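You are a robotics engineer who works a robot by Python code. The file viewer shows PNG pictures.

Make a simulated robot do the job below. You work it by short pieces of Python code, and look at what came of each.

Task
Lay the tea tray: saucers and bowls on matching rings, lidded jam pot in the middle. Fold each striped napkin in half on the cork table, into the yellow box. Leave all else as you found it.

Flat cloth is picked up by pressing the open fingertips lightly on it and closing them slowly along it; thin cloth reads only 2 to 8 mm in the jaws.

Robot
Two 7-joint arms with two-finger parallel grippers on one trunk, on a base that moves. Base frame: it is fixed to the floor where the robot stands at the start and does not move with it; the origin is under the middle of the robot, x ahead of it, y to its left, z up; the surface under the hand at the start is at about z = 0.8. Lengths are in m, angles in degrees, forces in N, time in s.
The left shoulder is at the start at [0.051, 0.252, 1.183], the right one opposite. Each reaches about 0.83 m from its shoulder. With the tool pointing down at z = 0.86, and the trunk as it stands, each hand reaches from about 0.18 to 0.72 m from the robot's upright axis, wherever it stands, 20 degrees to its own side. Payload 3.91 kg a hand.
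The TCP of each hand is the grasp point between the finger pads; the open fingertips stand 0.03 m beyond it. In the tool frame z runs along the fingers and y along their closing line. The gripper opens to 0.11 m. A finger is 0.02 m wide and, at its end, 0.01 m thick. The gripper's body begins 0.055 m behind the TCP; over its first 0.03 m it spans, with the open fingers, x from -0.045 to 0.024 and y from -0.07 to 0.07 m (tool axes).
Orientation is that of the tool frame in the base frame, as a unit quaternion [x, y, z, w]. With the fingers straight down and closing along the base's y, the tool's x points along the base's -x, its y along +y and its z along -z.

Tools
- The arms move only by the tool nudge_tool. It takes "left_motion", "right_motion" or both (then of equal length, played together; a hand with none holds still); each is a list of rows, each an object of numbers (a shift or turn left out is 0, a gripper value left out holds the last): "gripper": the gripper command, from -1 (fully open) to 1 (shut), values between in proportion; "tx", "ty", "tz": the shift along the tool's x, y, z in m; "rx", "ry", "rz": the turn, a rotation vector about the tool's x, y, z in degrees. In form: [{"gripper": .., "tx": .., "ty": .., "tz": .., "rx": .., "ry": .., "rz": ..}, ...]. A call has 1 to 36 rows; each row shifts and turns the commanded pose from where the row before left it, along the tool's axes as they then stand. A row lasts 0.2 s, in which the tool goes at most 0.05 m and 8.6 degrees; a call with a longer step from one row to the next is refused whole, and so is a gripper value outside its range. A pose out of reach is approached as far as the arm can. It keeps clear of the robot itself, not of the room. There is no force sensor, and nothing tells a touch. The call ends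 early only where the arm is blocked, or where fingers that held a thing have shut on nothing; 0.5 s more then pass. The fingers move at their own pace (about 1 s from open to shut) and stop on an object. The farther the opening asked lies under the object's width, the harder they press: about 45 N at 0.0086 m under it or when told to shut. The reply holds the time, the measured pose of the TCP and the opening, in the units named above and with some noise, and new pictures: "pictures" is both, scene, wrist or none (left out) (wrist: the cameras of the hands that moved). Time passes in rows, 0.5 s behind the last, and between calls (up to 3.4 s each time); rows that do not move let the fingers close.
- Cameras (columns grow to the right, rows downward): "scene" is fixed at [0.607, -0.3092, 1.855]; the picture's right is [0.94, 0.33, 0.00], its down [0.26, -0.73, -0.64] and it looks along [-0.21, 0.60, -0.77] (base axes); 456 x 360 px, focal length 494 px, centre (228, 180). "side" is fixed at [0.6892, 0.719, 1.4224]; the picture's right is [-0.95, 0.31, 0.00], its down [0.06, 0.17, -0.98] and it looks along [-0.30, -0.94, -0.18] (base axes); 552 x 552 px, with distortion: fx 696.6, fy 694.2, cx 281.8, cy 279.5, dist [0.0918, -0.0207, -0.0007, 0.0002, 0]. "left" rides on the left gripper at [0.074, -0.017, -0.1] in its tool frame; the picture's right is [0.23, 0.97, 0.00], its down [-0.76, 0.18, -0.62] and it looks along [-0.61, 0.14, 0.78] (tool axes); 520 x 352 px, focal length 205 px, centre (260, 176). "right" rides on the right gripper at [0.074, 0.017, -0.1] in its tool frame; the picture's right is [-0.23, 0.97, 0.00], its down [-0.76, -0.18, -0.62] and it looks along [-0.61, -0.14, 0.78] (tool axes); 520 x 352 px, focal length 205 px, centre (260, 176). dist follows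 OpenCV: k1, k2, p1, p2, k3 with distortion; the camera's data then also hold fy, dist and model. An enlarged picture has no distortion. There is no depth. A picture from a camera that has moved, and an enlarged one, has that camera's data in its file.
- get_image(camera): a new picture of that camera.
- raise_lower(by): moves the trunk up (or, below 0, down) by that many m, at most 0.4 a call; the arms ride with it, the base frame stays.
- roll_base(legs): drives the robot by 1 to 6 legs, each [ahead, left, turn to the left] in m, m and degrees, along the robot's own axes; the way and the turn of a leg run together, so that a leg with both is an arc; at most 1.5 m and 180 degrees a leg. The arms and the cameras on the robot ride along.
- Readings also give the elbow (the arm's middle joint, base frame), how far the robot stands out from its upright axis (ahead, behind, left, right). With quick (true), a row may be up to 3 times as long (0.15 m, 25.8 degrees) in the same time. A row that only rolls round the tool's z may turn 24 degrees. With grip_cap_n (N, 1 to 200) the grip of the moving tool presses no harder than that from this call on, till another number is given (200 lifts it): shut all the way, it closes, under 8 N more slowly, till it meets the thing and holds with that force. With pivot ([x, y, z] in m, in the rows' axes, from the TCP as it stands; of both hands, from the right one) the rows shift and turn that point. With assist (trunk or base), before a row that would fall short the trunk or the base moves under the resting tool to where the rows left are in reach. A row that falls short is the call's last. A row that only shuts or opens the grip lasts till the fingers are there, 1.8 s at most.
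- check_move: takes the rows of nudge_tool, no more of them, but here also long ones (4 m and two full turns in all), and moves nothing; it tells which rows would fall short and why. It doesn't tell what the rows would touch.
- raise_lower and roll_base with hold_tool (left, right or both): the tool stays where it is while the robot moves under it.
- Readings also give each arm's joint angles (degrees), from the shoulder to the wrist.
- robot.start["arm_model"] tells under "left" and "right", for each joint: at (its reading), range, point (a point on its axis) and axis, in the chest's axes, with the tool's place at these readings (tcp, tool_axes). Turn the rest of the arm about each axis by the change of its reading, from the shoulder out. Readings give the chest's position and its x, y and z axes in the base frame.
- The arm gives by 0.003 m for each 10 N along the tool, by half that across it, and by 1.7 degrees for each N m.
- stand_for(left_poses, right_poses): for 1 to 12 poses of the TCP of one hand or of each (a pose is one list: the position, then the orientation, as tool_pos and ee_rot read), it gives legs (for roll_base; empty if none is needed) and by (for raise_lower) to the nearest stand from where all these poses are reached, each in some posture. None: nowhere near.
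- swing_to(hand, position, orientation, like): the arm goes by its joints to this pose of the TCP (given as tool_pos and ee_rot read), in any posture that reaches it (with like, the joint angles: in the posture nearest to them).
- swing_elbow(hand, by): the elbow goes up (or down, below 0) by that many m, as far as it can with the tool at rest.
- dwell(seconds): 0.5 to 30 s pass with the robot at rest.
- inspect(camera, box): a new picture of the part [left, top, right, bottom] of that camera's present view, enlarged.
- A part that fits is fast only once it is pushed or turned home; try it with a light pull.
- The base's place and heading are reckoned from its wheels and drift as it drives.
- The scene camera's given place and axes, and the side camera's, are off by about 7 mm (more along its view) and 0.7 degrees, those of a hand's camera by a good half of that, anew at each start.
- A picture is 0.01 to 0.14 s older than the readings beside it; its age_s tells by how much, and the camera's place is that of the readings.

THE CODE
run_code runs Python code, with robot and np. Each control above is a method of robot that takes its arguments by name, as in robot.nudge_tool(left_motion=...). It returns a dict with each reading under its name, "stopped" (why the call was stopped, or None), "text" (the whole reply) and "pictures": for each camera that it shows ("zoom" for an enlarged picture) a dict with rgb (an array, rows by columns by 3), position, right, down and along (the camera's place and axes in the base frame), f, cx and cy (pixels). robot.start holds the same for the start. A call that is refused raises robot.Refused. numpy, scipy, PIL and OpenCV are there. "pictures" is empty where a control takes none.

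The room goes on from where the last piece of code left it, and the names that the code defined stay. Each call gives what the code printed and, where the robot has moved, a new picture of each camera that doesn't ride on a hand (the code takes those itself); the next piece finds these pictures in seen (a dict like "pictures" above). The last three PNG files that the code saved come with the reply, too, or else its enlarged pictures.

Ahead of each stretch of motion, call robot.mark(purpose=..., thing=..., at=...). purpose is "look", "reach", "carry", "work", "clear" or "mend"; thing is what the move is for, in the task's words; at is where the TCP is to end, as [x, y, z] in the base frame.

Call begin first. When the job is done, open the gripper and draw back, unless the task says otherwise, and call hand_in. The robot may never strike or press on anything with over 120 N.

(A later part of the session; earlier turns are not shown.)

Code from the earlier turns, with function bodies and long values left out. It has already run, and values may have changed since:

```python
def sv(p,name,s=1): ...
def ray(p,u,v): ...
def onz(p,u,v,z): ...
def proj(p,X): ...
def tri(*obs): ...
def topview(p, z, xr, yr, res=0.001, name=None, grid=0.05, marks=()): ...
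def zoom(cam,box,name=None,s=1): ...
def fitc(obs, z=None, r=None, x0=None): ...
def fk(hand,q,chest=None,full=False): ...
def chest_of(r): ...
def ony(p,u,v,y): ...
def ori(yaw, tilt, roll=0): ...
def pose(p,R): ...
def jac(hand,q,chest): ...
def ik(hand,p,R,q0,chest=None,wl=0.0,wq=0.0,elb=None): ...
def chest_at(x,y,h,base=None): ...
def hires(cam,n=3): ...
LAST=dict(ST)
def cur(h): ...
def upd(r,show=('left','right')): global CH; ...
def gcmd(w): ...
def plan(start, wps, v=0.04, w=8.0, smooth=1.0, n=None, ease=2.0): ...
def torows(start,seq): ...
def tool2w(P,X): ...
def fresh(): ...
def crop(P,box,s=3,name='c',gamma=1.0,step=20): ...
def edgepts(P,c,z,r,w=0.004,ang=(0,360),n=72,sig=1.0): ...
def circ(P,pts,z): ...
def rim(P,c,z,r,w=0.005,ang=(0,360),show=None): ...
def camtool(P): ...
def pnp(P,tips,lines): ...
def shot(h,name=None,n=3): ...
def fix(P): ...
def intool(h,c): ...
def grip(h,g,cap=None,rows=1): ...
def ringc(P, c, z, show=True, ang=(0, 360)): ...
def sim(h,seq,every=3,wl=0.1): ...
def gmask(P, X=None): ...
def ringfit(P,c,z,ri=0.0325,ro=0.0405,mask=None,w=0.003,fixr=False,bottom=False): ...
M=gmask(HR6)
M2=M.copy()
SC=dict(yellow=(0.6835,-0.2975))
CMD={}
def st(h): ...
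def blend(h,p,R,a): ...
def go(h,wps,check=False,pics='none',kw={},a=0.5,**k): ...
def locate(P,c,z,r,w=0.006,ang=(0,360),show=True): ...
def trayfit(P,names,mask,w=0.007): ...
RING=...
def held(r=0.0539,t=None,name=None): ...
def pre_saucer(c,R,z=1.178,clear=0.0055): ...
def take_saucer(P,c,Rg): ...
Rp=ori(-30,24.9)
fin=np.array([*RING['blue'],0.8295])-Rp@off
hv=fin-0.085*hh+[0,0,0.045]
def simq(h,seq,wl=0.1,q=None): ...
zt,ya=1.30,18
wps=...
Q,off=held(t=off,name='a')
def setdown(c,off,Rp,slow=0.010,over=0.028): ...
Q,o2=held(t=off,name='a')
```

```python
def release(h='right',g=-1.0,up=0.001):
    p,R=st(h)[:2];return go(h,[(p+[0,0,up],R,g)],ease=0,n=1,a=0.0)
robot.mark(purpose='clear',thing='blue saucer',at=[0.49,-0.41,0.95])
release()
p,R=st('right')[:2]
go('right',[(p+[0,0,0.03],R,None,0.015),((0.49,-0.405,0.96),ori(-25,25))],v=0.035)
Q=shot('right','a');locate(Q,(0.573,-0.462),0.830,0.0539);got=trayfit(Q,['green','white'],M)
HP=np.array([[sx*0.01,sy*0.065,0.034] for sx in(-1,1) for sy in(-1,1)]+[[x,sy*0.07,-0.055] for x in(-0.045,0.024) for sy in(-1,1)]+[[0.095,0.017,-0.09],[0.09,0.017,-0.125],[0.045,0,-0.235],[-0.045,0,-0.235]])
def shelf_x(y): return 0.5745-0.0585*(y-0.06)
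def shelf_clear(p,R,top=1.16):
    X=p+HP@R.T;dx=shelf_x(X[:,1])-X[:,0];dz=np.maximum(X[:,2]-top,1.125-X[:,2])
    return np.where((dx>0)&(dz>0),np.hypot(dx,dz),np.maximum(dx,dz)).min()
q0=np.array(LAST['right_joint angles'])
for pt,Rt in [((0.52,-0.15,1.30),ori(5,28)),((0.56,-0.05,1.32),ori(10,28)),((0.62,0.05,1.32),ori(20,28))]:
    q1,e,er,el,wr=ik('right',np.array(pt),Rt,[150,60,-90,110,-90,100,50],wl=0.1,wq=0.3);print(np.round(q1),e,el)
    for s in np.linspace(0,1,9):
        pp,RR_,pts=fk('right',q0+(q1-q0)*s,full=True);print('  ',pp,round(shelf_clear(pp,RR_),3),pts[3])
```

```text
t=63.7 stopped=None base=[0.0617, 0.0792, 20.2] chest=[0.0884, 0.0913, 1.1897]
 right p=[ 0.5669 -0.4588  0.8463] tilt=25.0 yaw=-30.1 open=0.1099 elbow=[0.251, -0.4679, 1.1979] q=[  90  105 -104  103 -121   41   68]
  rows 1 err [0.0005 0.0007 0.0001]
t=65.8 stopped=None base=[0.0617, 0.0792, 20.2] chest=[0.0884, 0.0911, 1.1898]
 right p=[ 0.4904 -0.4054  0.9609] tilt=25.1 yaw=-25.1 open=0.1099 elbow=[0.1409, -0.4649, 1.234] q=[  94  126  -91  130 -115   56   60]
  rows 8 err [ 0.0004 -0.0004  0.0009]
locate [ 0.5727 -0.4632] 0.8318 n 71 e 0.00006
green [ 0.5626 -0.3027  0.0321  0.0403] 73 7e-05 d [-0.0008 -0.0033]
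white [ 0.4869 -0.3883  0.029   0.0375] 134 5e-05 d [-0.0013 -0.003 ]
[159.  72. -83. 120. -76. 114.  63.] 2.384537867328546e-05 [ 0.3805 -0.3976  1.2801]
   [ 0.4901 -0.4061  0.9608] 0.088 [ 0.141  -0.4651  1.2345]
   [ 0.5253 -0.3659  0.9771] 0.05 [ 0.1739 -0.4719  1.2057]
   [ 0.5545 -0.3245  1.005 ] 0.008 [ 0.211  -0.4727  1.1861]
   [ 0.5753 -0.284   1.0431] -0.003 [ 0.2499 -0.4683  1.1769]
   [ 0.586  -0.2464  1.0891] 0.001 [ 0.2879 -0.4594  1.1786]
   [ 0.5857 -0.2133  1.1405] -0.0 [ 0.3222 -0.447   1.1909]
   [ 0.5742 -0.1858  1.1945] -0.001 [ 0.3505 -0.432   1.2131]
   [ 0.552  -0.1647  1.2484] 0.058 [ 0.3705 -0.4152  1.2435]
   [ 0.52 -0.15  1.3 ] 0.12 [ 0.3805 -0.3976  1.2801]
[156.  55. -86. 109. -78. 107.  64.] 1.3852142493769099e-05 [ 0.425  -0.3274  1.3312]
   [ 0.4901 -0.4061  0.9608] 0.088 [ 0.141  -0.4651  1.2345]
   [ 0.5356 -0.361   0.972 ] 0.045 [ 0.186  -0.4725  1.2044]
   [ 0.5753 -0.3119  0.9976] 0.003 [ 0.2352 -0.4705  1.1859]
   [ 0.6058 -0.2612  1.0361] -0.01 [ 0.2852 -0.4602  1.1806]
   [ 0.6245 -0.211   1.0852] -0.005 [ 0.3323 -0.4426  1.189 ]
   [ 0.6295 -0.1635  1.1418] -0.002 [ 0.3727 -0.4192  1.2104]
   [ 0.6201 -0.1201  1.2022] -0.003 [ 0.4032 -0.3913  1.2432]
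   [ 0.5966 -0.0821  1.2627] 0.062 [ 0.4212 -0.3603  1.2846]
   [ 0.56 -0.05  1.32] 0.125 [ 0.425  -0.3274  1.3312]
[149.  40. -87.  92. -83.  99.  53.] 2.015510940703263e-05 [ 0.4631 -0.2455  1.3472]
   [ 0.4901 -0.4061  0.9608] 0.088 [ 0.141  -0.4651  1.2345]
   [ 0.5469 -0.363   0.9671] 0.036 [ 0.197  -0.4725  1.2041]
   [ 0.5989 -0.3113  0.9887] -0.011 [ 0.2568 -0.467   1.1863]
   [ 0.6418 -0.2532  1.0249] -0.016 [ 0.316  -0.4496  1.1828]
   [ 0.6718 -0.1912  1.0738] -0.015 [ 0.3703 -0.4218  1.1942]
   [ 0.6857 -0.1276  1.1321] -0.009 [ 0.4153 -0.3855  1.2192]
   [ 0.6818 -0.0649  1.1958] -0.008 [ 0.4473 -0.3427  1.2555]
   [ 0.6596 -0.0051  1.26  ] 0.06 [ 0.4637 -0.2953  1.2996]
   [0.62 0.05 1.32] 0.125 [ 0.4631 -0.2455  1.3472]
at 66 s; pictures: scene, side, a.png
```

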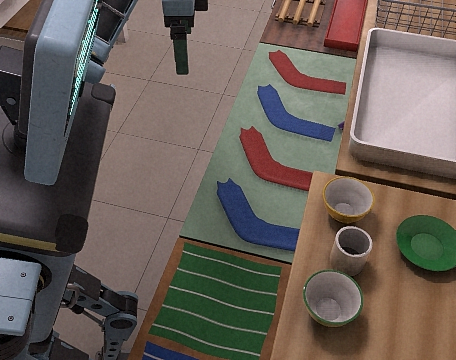

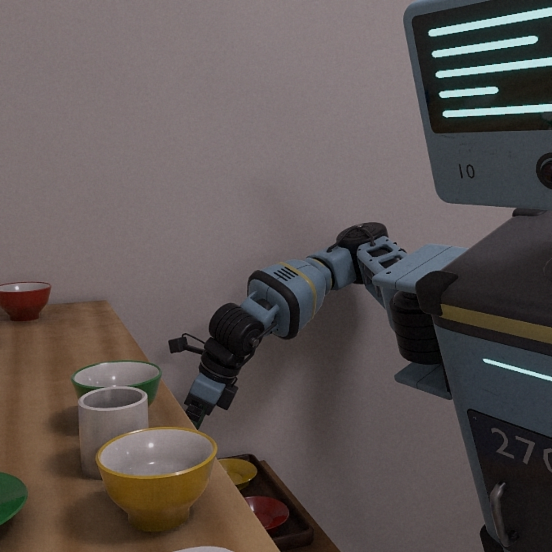

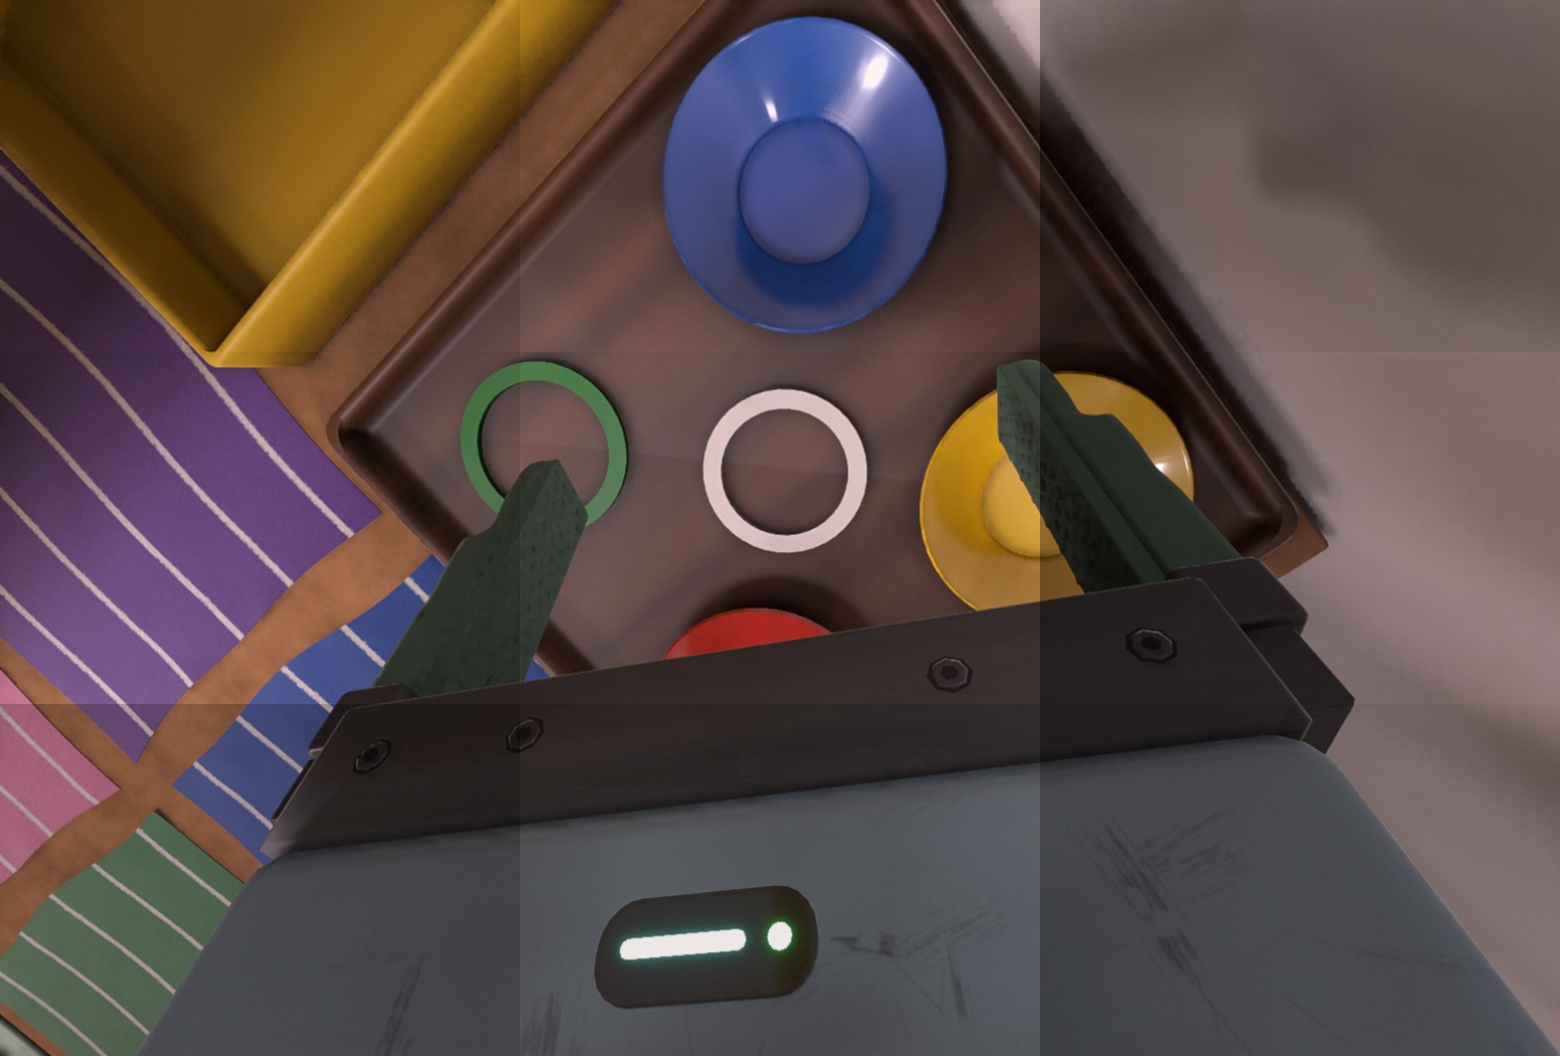

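```python
RING.update(green=(0.5626,-0.3025),white=(0.487,-0.388))
SC['green']=(0.7745,0.213)
Rg=ori(30,30);g,h,pre=pre_saucer(SC['green'],Rg,1.179);print(g,pre)
top=np.array([0.50,-0.29,1.29]);Rtop=ori(0,27)
seq=plan(st('right'),[(top,Rtop)]);Qs=simq('right',seq);q0=Qs[-1]
for pt,Rt in [((0.60,0.0,1.33),ori(15,30)),((0.68,0.13,1.30),ori(28,30))]:
    q1,e,er,el,wr=ik('right',np.array(pt),Rt,[150,40,-90,90,-90,100,50],wl=0.1,wq=0.3);print(np.round(q1),e,el)
    for s in np.linspace(0,1,9):
        pp,RR_,pts=fk('right',q0+(q1-q0)*s,full=True);print('  ',pp,round(shelf_clear(pp,RR_),3),round((pp+HP@RR_.T)[:,2].min(),3),pts[3])
    s2=plan((np.array(pt),Rt,-1),[(pre+[-0.03,-0.02,0.045],Rg),(pre,Rg),(g,Rg)]);simq('right',s2,q=q1)
```

```text
[0.7665 0.2084 1.195 ] [0.7474 0.1974 1.225 ]
max step [ 9  3 12  4  6  6  4] q2 range [115. 128.] err 0.0000 elbow y [-0.465 -0.452] end [ 73 117  -9 117 -68  97  37]
[152.  48. -86. 100. -83. 102.  57.] 1.3610035202372447e-05 [ 0.4461 -0.2862  1.3429]
   [ 0.5  -0.29  1.29] 0.124 1.255 [ 0.2055 -0.452   1.299 ]
   [ 0.5226 -0.2888  1.2659] 0.087 1.221 [ 0.2365 -0.4624  1.2544]
   [ 0.5487 -0.2687  1.248 ] 0.05 1.197 [ 0.2769 -0.4601  1.2213]
   [ 0.574 -0.233  1.24 ] 0.028 1.185 [ 0.3222 -0.4464  1.2035]
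   [ 0.5945 -0.1866  1.2433] 0.027 1.187 [ 0.3671 -0.4233  1.2029]
   [ 0.6072 -0.1351  1.2563] 0.042 1.202 [ 0.4062 -0.3934  1.2193]
   [ 0.6114 -0.084   1.2766] 0.066 1.226 [ 0.4347 -0.3591  1.2507]
   [ 0.6082 -0.0378  1.3016] 0.098 1.258 [ 0.4487 -0.3227  1.2935]
   [0.6  0.   1.33] 0.136 1.296 [ 0.4461 -0.2862  1.3429]
max step [3 5 1 8 2 3 5] q2 range [14. 48.] err 0.0000 elbow y [-0.283 -0.079] end [130  14 -90  52 -93  77  29]
[142.  29. -87.  76. -88.  90.  41.] 2.186533952874144e-05 [ 0.4866 -0.1737  1.3373]
   [ 0.5  -0.29  1.29] 0.124 1.255 [ 0.2055 -0.452   1.299 ]
   [ 0.5415 -0.2881  1.2634] 0.072 1.216 [ 0.2499 -0.4615  1.2491]
   [ 0.5863 -0.2618  1.2402] 0.025 1.185 [ 0.3031 -0.453   1.2123]
   [ 0.6284 -0.2132  1.2262] 0.007 1.167 [ 0.3595 -0.4284  1.1928]
   [ 0.662  -0.1479  1.2237] 0.003 1.163 [ 0.4126 -0.3904  1.1926]
   [ 0.6832 -0.0736  1.232 ] 0.013 1.173 [ 0.4563 -0.3424  1.2108]
   [0.6915 0.0017 1.2487] 0.034 1.194 [ 0.4852 -0.288   1.2445]
   [0.6891 0.071  1.2714] 0.065 1.225 [ 0.4958 -0.2308  1.2887]
   [0.68 0.13 1.3 ] 0.106 1.266 [ 0.4866 -0.1737  1.3373]
max step [3 4 1 6 1 3 3] q2 range [14. 29.] err 0.0000 elbow y [-0.171 -0.079] end [130  14 -90  52 -93  77  29]
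at 66 s; pictures: none, as the robot has not moved
```

```python
def minclear(seq): return round(min(shelf_clear(p,R) for p,R,g in seq),3)
cands={}
for nm,w in dict(
 A=[((0.505,-0.15,1.02),ori(0,22)),((0.49,0.05,1.2),ori(18,25)),((0.52,0.10,1.30),ori(25,28))],
 B=[((0.505,-0.10,0.98),ori(5,20)),((0.49,0.06,1.15),ori(18,22)),((0.52,0.10,1.30),ori(25,28))],
 C=[((0.50,-0.18,1.08),ori(0,22)),((0.49,0.02,1.27),ori(18,25))]).items():
    w=w+[((0.69,0.17,1.29),Rg),(pre,Rg,None,0.022)]
    seq=go('right',w,check=True,v=0.045);cands[nm]=w
    print(nm,minclear(seq))
    for wl in (0.1,0.25): Qs=simq('right',seq,wl)
    print(np.round(Qs[::3]).astype(int))
```

```text
25 rows: right hand would fall short: row 5, 6, 7, 8, 9 (row 5: joint 4 at its end (1 is at the shoulder); short by 0.023 m and 2.0 degrees; another posture of the arm reaches the last pose; with assist the robot looks for a place from which the rows are in reach)
A 0.029
max step [ 6  9  4 10  4  7  8] q2 range [ 16. 126.] err 0.0082 elbow y [-0.471 -0.094] end [129  16 -83  57 -98  84  31]
max step [10 10  6 10  4  8  8] q2 range [ 17. 126.] err 0.0082 elbow y [-0.469 -0.096] end [132  17 -88  57 -93  81  31]
[[  94  126  -91  130 -115   56   60]
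 [  89  120  -82  139 -115   62   66]
 [  87   99  -65  144 -107   80   72]
 [ 104   73  -63  144  -97  101   82]
 [ 131   52  -76  134  -86  102   86]
 [ 145   39  -79  113  -80  100   73]
 [ 143   30  -85   89  -87   93   52]
 [ 137   21  -87   66  -91   86   36]
 [ 132   17  -88   57  -93   81   32]]
26 rows: right hand would fall short: row 5, 6, 8, 9 (row 5: joint 4 at its end (1 is at the shoulder); short by 0.017 m and 2.0 degrees; another posture of the arm reaches the last pose; with assist the robot looks for a place from which the rows are in reach)
B 0.021
max step [ 6  9  3 10  5  6  8] q2 range [ 16. 126.] err 0.0067 elbow y [-0.471 -0.094] end [130  16 -83  57 -98  83  31]
max step [ 9 10  4 10  6  6  8] q2 range [ 17. 126.] err 0.0067 elbow y [-0.469 -0.096] end [132  17 -88  57 -93  81  31]
[[  94  126  -91  130 -115   56   60]
 [  88  118  -84  139 -117   61   68]
 [  86   96  -72  144 -114   77   75]
 [  97   71  -71  144 -108   95   83]
 [ 124   52  -79  136  -92   98   88]
 [ 141   41  -81  119  -81   98   78]
 [ 145   33  -83   98  -84   96   59]
 [ 139   23  -87   70  -90   88   38]
 [ 134   18  -88   61  -93   83   33]]
24 rows: right hand would fall short: row 6 (row 6: joint 4 at its end (1 is at the shoulder); short by 0.044 m and 4.0 degrees; another posture of the arm reaches the last pose; with assist the robot looks for a place from which the rows are in reach)
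C 0.031
max step [ 7 10  6 11  5  8  8] q2 range [ 16. 126.] err 0.0032 elbow y [-0.47  -0.093] end [129  16 -81  57 -99  84  31]
max step [12 10  9 11  5 10  7] q2 range [ 17. 126.] err 0.0032 elbow y [-0.468 -0.096] end [132  17 -88  57 -94  81  31]
[[  94  126  -91  130 -115   56   60]
 [  90  122  -78  139 -109   64   62]
 [  88  105  -55  144  -96   83   66]
 [ 108   75  -51  141  -86  108   77]
 [ 138   55  -71  128  -77  108   80]
 [ 144   41  -81  107  -82  100   65]
 [ 140   27  -86   79  -89   91   44]
 [ 135   20  -87   64  -92   84   35]
 [ 132   17  -88   57  -94   81   31]]
at 66 s; pictures: scene, side
```

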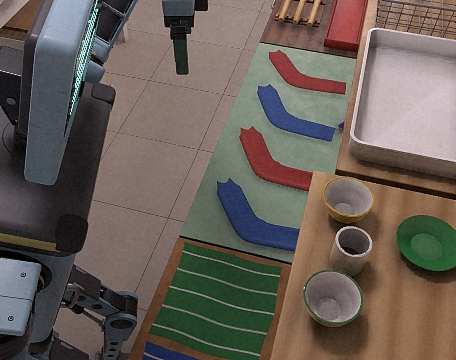

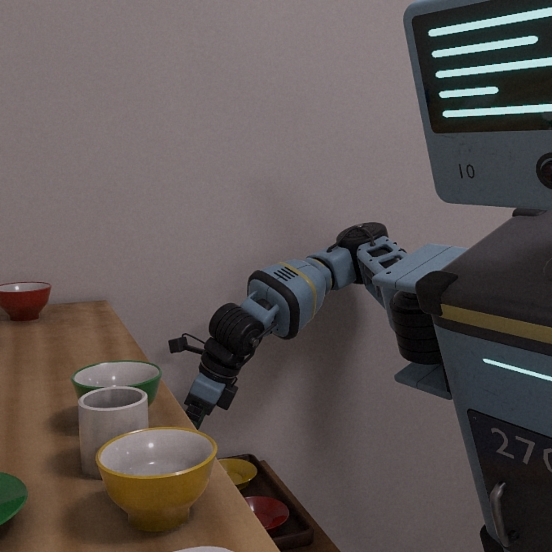

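```python
cands={}
for nm,w in dict(
 A=[((0.495,-0.20,1.06),ori(0,10)),((0.48,0.0,1.22),ori(15,15)),((0.52,0.08,1.295),ori(25,24))],
 B=[((0.50,-0.22,1.02),ori(5,8)),((0.485,-0.03,1.17),ori(20,10)),((0.52,0.08,1.295),ori(25,22))],
 C=[((0.525,-0.24,0.96),ori(0,15)),((0.50,-0.04,1.06),ori(20,12)),((0.50,0.09,1.285),ori(25,22))]).items():
    w=w+[((0.69,0.17,1.29),Rg),(pre,Rg,None,0.022)]
    seq=go('right',w,check=True,v=0.045);cands[nm]=w
    print(nm,minclear(seq))
    for wl in (0.1,0.25): Qs=simq('right',seq,wl)
    print(Qs[:,3].max(),Qs[:,5].max())
```

```text
24 rows: every row is in reach
A 0.021
max step [ 6  9  6 10  6  8  7] q2 range [ 16. 126.] err 0.0000 elbow y [-0.47  -0.094] end [129  16 -82  57 -98  84  31]
max step [12 10  8 10  6  9  7] q2 range [ 17. 126.] err 0.0000 elbow y [-0.468 -0.096] end [132  17 -88  57 -93  81  31]
139.29133727191606 109.85790274718572
24 rows: every row is in reach
B 0.009
max step [6 9 6 9 6 7 7] q2 range [ 16. 126.] err 0.0000 elbow y [-0.47  -0.094] end [130  16 -83  57 -98  84  31]
max step [11  9  7  9  6  8  7] q2 range [ 17. 126.] err 0.0000 elbow y [-0.468 -0.096] end [132  17 -88  57 -93  81  31]
138.19336502231346 107.36802872042335
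26 rows: every row is in reach
C 0.001
max step [ 6  8  3 10  4  6  7] q2 range [ 17. 126.] err 0.0000 elbow y [-0.471 -0.094] end [130  17 -84  57 -97  83  31]
max step [ 9  8  5 10  5  7  7] q2 range [ 17. 126.] err 0.0000 elbow y [-0.469 -0.096] end [132  17 -88  57 -93  81  31]
140.03109702772664 100.86802341354621
at 66 s; pictures: scene, side
```

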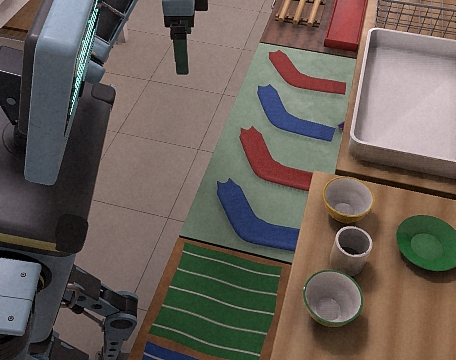

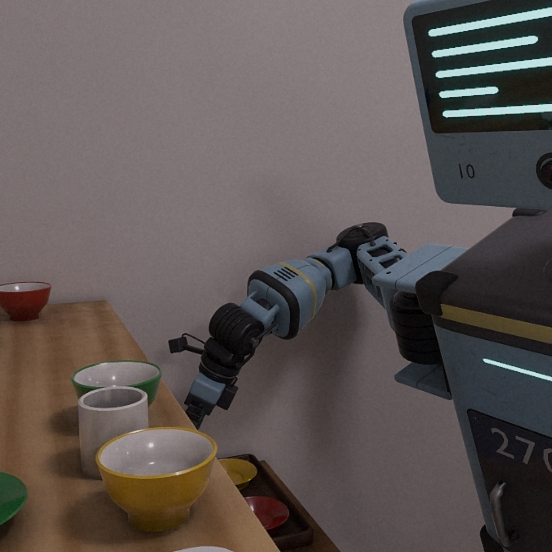

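```python
HP[-4]=[0.107,0.017,-0.112];HP[-3]=[0.09,0.017,-0.088]
Rg=ori(25,25);g,h,pre=pre_saucer(SC['green'],Rg,1.179)
wps=[((0.478,-0.21,1.07),ori(0,10)),((0.475,0.0,1.22),ori(15,15)),((0.52,0.08,1.295),ori(22,22)),((0.70,0.178,1.285),Rg),(pre,Rg,None,0.022)]
seq=go('right',wps,check=True,v=0.045);print(minclear(seq));Qs=simq('right',seq,0.15);print(Qs[:,3].max(),Qs[:,5].max())
if minclear(seq)>0.02 and 'every' in robot.check_move(right_motion=torows(st('right'),seq))['text']:
    robot.mark(purpose='reach',thing='green saucer',at=[float(x) for x in g])
    go('right',wps,v=0.045,a=1.0)
    Q=shot('right','a');c=locate(Q,SC['green'],1.179,0.0539);print(intool('right',c))
```

```text
24 rows: every row is in reach
0.03
max step [ 8 11  7 12  6  8  7] q2 range [ 11. 126.] err 0.0000 elbow y [-0.469 -0.066] end [133  11 -89  47 -91  86  32]
141.064376022625 113.0459111347464
t=70.8 stopped=None base=[0.0617, 0.0792, 20.2] chest=[0.0877, 0.091, 1.1917]
 right p=[0.748  0.2005 1.226 ] tilt=24.8 yaw=24.9 open=0.1099 elbow=[0.497, -0.064, 1.298] q=[131  11 -87  47 -94  87  31]
  rows 24 err [0.0004 0.     0.0005]
locate [0.774  0.2122] 1.1793 n 72 e 0.00018
[0.0063 0.0003 0.0543]
at 71 s; pictures: scene, side, a.png
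```

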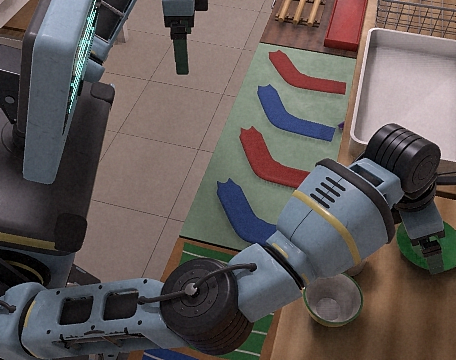

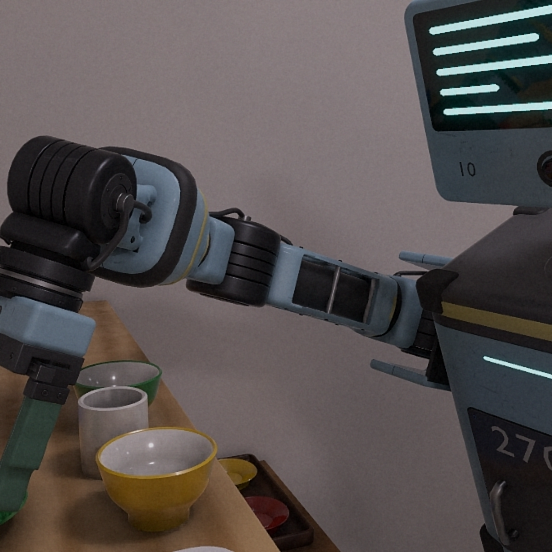

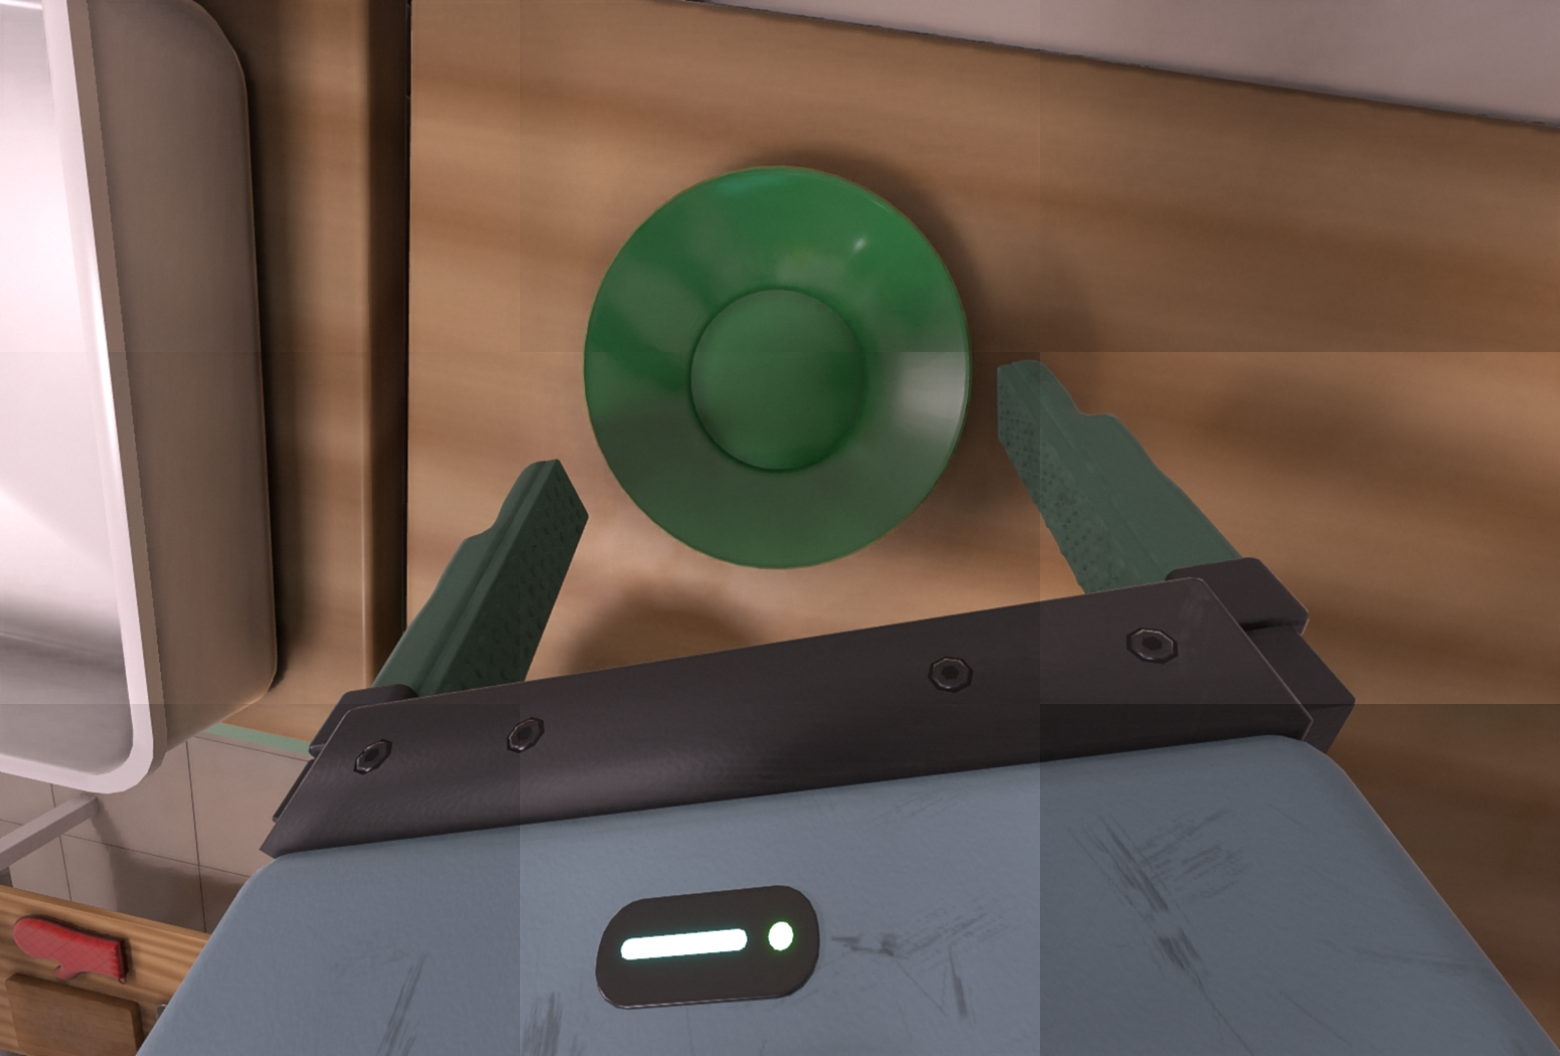

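```python
def take_saucer(P,c,Rg):
    c=locate(P,c[:2],1.179,0.0539);g,h,pre=pre_saucer(c,Rg,c[2]);CMD['right']=cur('right')
    go('right',[(g-0.018*h+[0,0,0.001],Rg,None,0.012),(g,Rg,None,0.006)],ease=1.6)
    Q=shot('right','a');c2=locate(Q,c[:2],c[2],0.0539);t=intool('right',c2);print('moved',c2-c,'in tool',t)
    if not(abs(t[0])<0.003 and 0.013<t[2]<0.0195): return Q,None
    grip('right',1.0,cap=25);Q,o1=held(t=t)
    go('right',[(st('right')[0]+[0,0,0.012],Rg,None,0.006)],ease=1.6)
    return held(t=o1,name='a')
Q,off=take_saucer(Q,c,Rg)
if off is not None:
    Rp=ori(30,25);hh=np.array([np.cos(np.radians(20)),np.sin(np.radians(20)),0])
    fin=np.array([*RING['green'],0.8300])-Rp@off;hv=fin-0.07*hh+[0,0,0.05];print(hv)
    wps=[((0.765,0.13,1.245),ori(24,25)),((0.735,0.0,1.262),ori(22,25)),((0.62,-0.15,1.245),ori(22,25)),((0.505,-0.27,1.22),ori(24,25)),((0.49,-0.325,1.03),ori(28,25)),(hv,Rp)]
    seq=go('right',wps,check=True,v=0.034,ease=3);print(minclear(seq));Qs=simq('right',seq,0.15);print(np.round(Qs[::4]).astype(int))
```

```text
locate [0.774  0.2122] 1.1793 n 72 e 0.00018
t=72.7 stopped=None base=[0.0617, 0.0792, 20.2] chest=[0.0877, 0.091, 1.1917]
 right p=[0.767  0.2088 1.1958] tilt=25.3 yaw=25.0 open=0.1099 elbow=[0.4981, -0.048, 1.281] q=[128   9 -87  42 -95  84  29]
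  rows 8 err [-0.     -0.0002  0.    ]
locate [0.7737 0.2126] 1.1789 n 62 e 0.00019
moved [-0.0002  0.0004 -0.0004] in tool [-0.0002 -0.0006  0.0186]
t=73.4 stopped=None base=[0.0617, 0.0792, 20.2] chest=[0.0877, 0.091, 1.1917]
 right p=[0.767  0.2088 1.1958] tilt=25.3 yaw=25.0 open=0.1070 elbow=[0.498, -0.049, 1.2808] q=[128   9 -87  42 -95  83  29]
locate [0.7736 0.2121] 1.1795 n 59 e 0.00020
held in tool [-0.0003 -0.0002  0.0179]
t=74.5 stopped=None base=[0.0617, 0.0792, 20.2] chest=[0.0878, 0.0911, 1.1917]
 right p=[0.767  0.2089 1.207 ] tilt=25.2 yaw=25.0 open=0.1070 elbow=[0.4951, -0.043, 1.2871] q=[129   8 -87  39 -94  84  27]
  rows 4 err [-0.      0.     -0.0008]
locate [0.7738 0.2125] 1.1903 n 53 e 0.00023
held in tool [-0.0001 -0.0004  0.0183]
[ 0.4904 -0.3306  0.8967]
30 rows: every row is in reach
0.013
max step [4 6 6 7 3 7 4] q2 range [  8. 126.] err 0.0000 elbow y [-0.473 -0.044] end [ 103  121 -109  126 -100   42   -4]
[[ 129    8  -87   39  -94   84   27]
 [ 133   21  -87   54  -92   88   29]
 [ 137   42  -87   76  -90   93   32]
 [ 140   64  -84  101  -86   98   35]
 [ 139   86  -75  117  -81  105   30]
 [ 128  109  -67  127  -77   99   16]
 [ 117  125  -85  132  -86   74   -1]
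 [ 108  123 -107  127  -99   47   -5]]
at 75 s; pictures: scene, side, a.png
```

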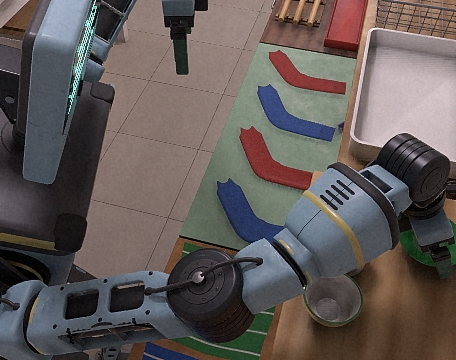

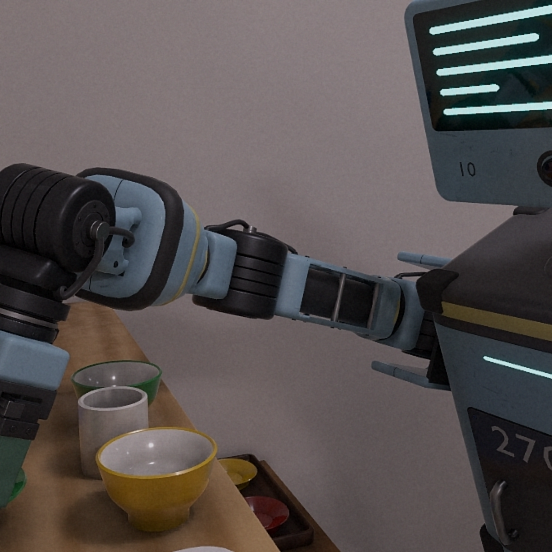

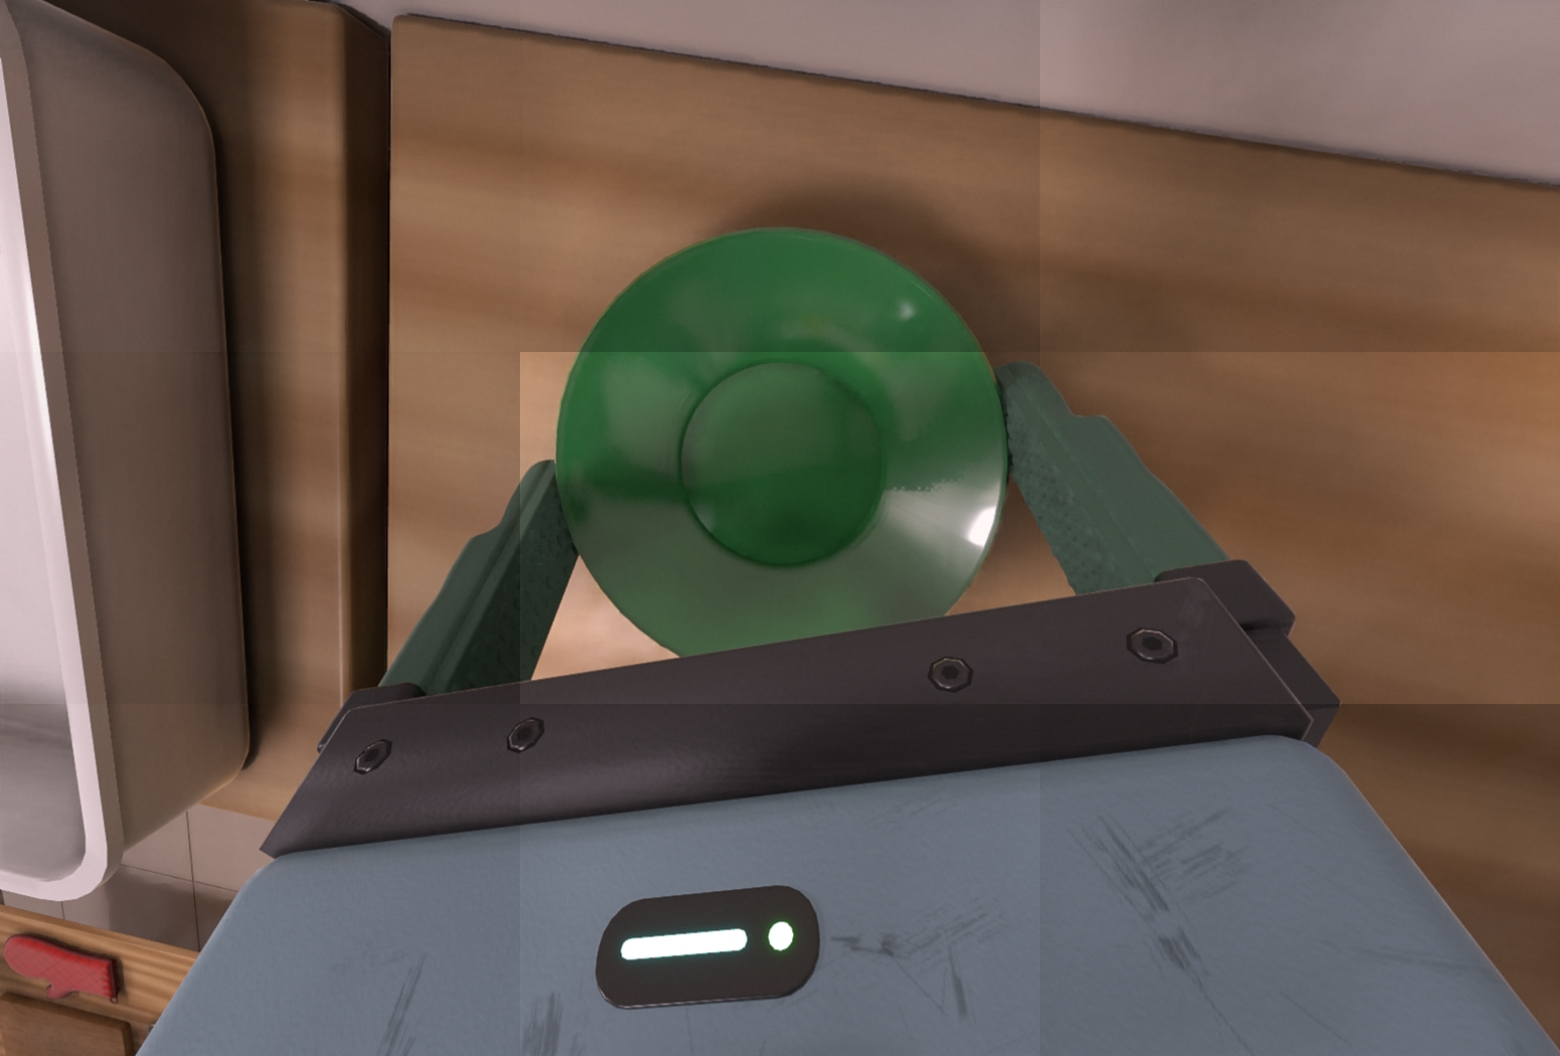

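```python
robot.mark(purpose='carry',thing='green saucer',at=[float(x) for x in fin])
r=go('right',wps,v=0.034,ease=3)
Q,off=held(t=off,name='a')
got=trayfit(Q,['green'],M2);locate(Q,(0.573,-0.462),0.830,0.0539)
```

```text
t=80.8 stopped=None base=[0.0617, 0.0792, 20.2] chest=[0.0879, 0.0912, 1.1905]
 right p=[ 0.4904 -0.3301  0.8963] tilt=25.1 yaw=29.9 open=0.1070 elbow=[0.1239, -0.4512, 1.084] q=[ 137  131 -123  126 -106   65  -11]
  rows 30 err [-0.      0.0005 -0.0004]
locate [ 0.4968 -0.3254] 0.8799 n 58 e 0.00012
held in tool [ 0.0002 -0.0008  0.0182]
green [ 0.5616 -0.3006  0.0319  0.0403] 59 4e-05 d [-0.001   0.0019]
locate [ 0.5726 -0.4599] 0.83 n 67 e 0.00009
at 81 s; pictures: scene, side, a.png
```

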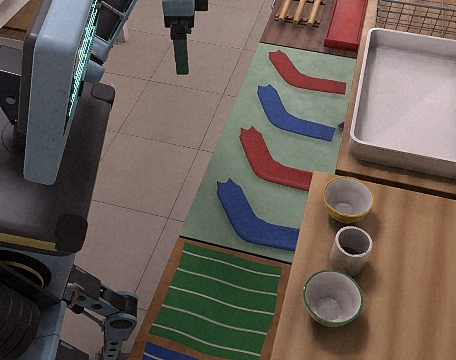

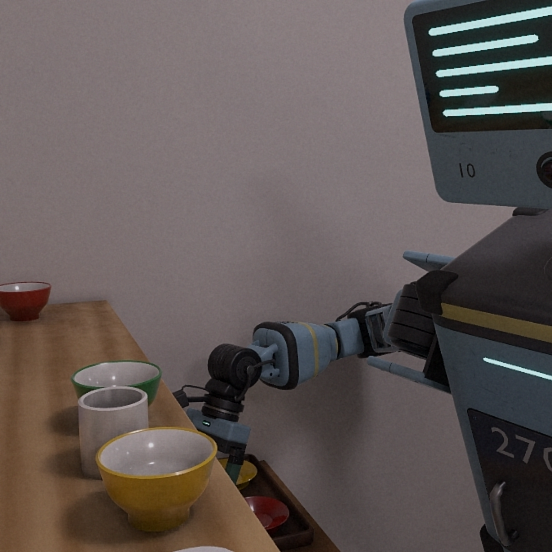

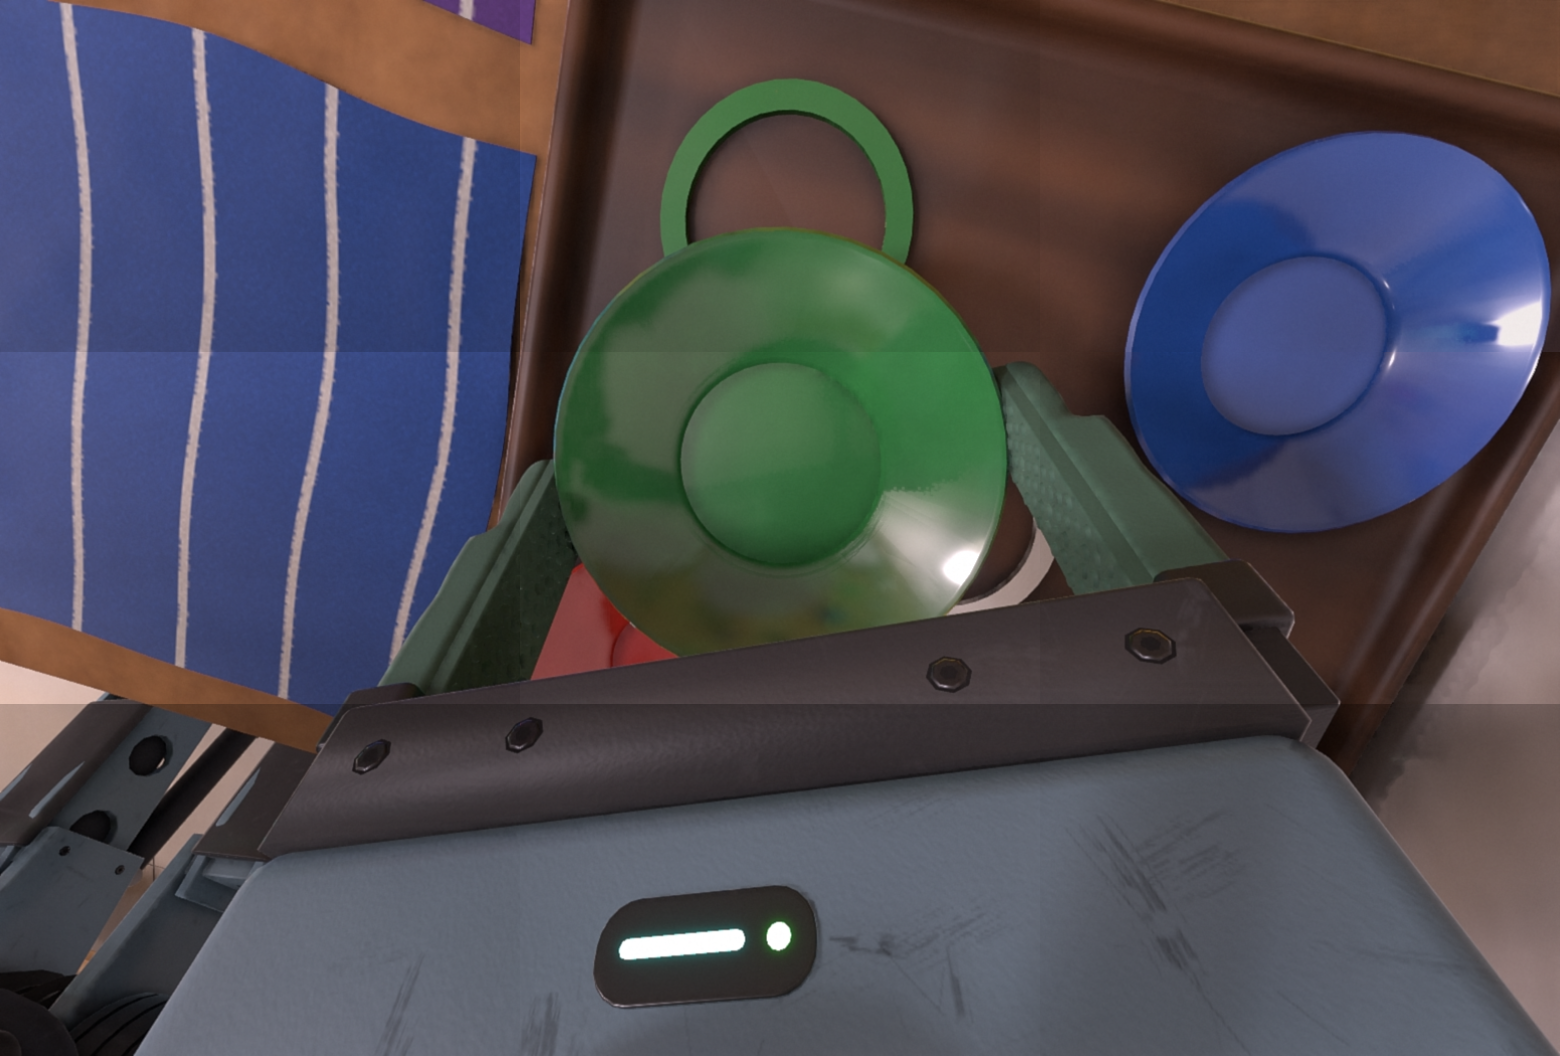

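```python
g=setdown([0.5618,-0.3004,0.8290],off,Rp)
Q,o2=held(t=off,name='a');locate(Q,(0.573,-0.462),0.830,0.0539)
Zb=zoom('side',[70,380,240,550],'b',2)
```

```text
t=82.9 stopped=None base=[0.0617, 0.0792, 20.2] chest=[0.0885, 0.0912, 1.1893]
 right p=[ 0.5551 -0.3056  0.8458] tilt=24.9 yaw=30.4 open=0.1070 elbow=[0.228, -0.4679, 1.1359] q=[ 129  110 -133  115 -108   44    1]
  rows 8 err [-0.0003 -0.0006  0.0004]
locate [ 0.5614 -0.3011] 0.8294 n 59 e 0.00016
held in tool [ 0.0001 -0.0007  0.0181]
locate [ 0.5736 -0.4604] 0.8306 n 28 e 0.00011
at 83 s; pictures: scene, side, a.png, b.png
```

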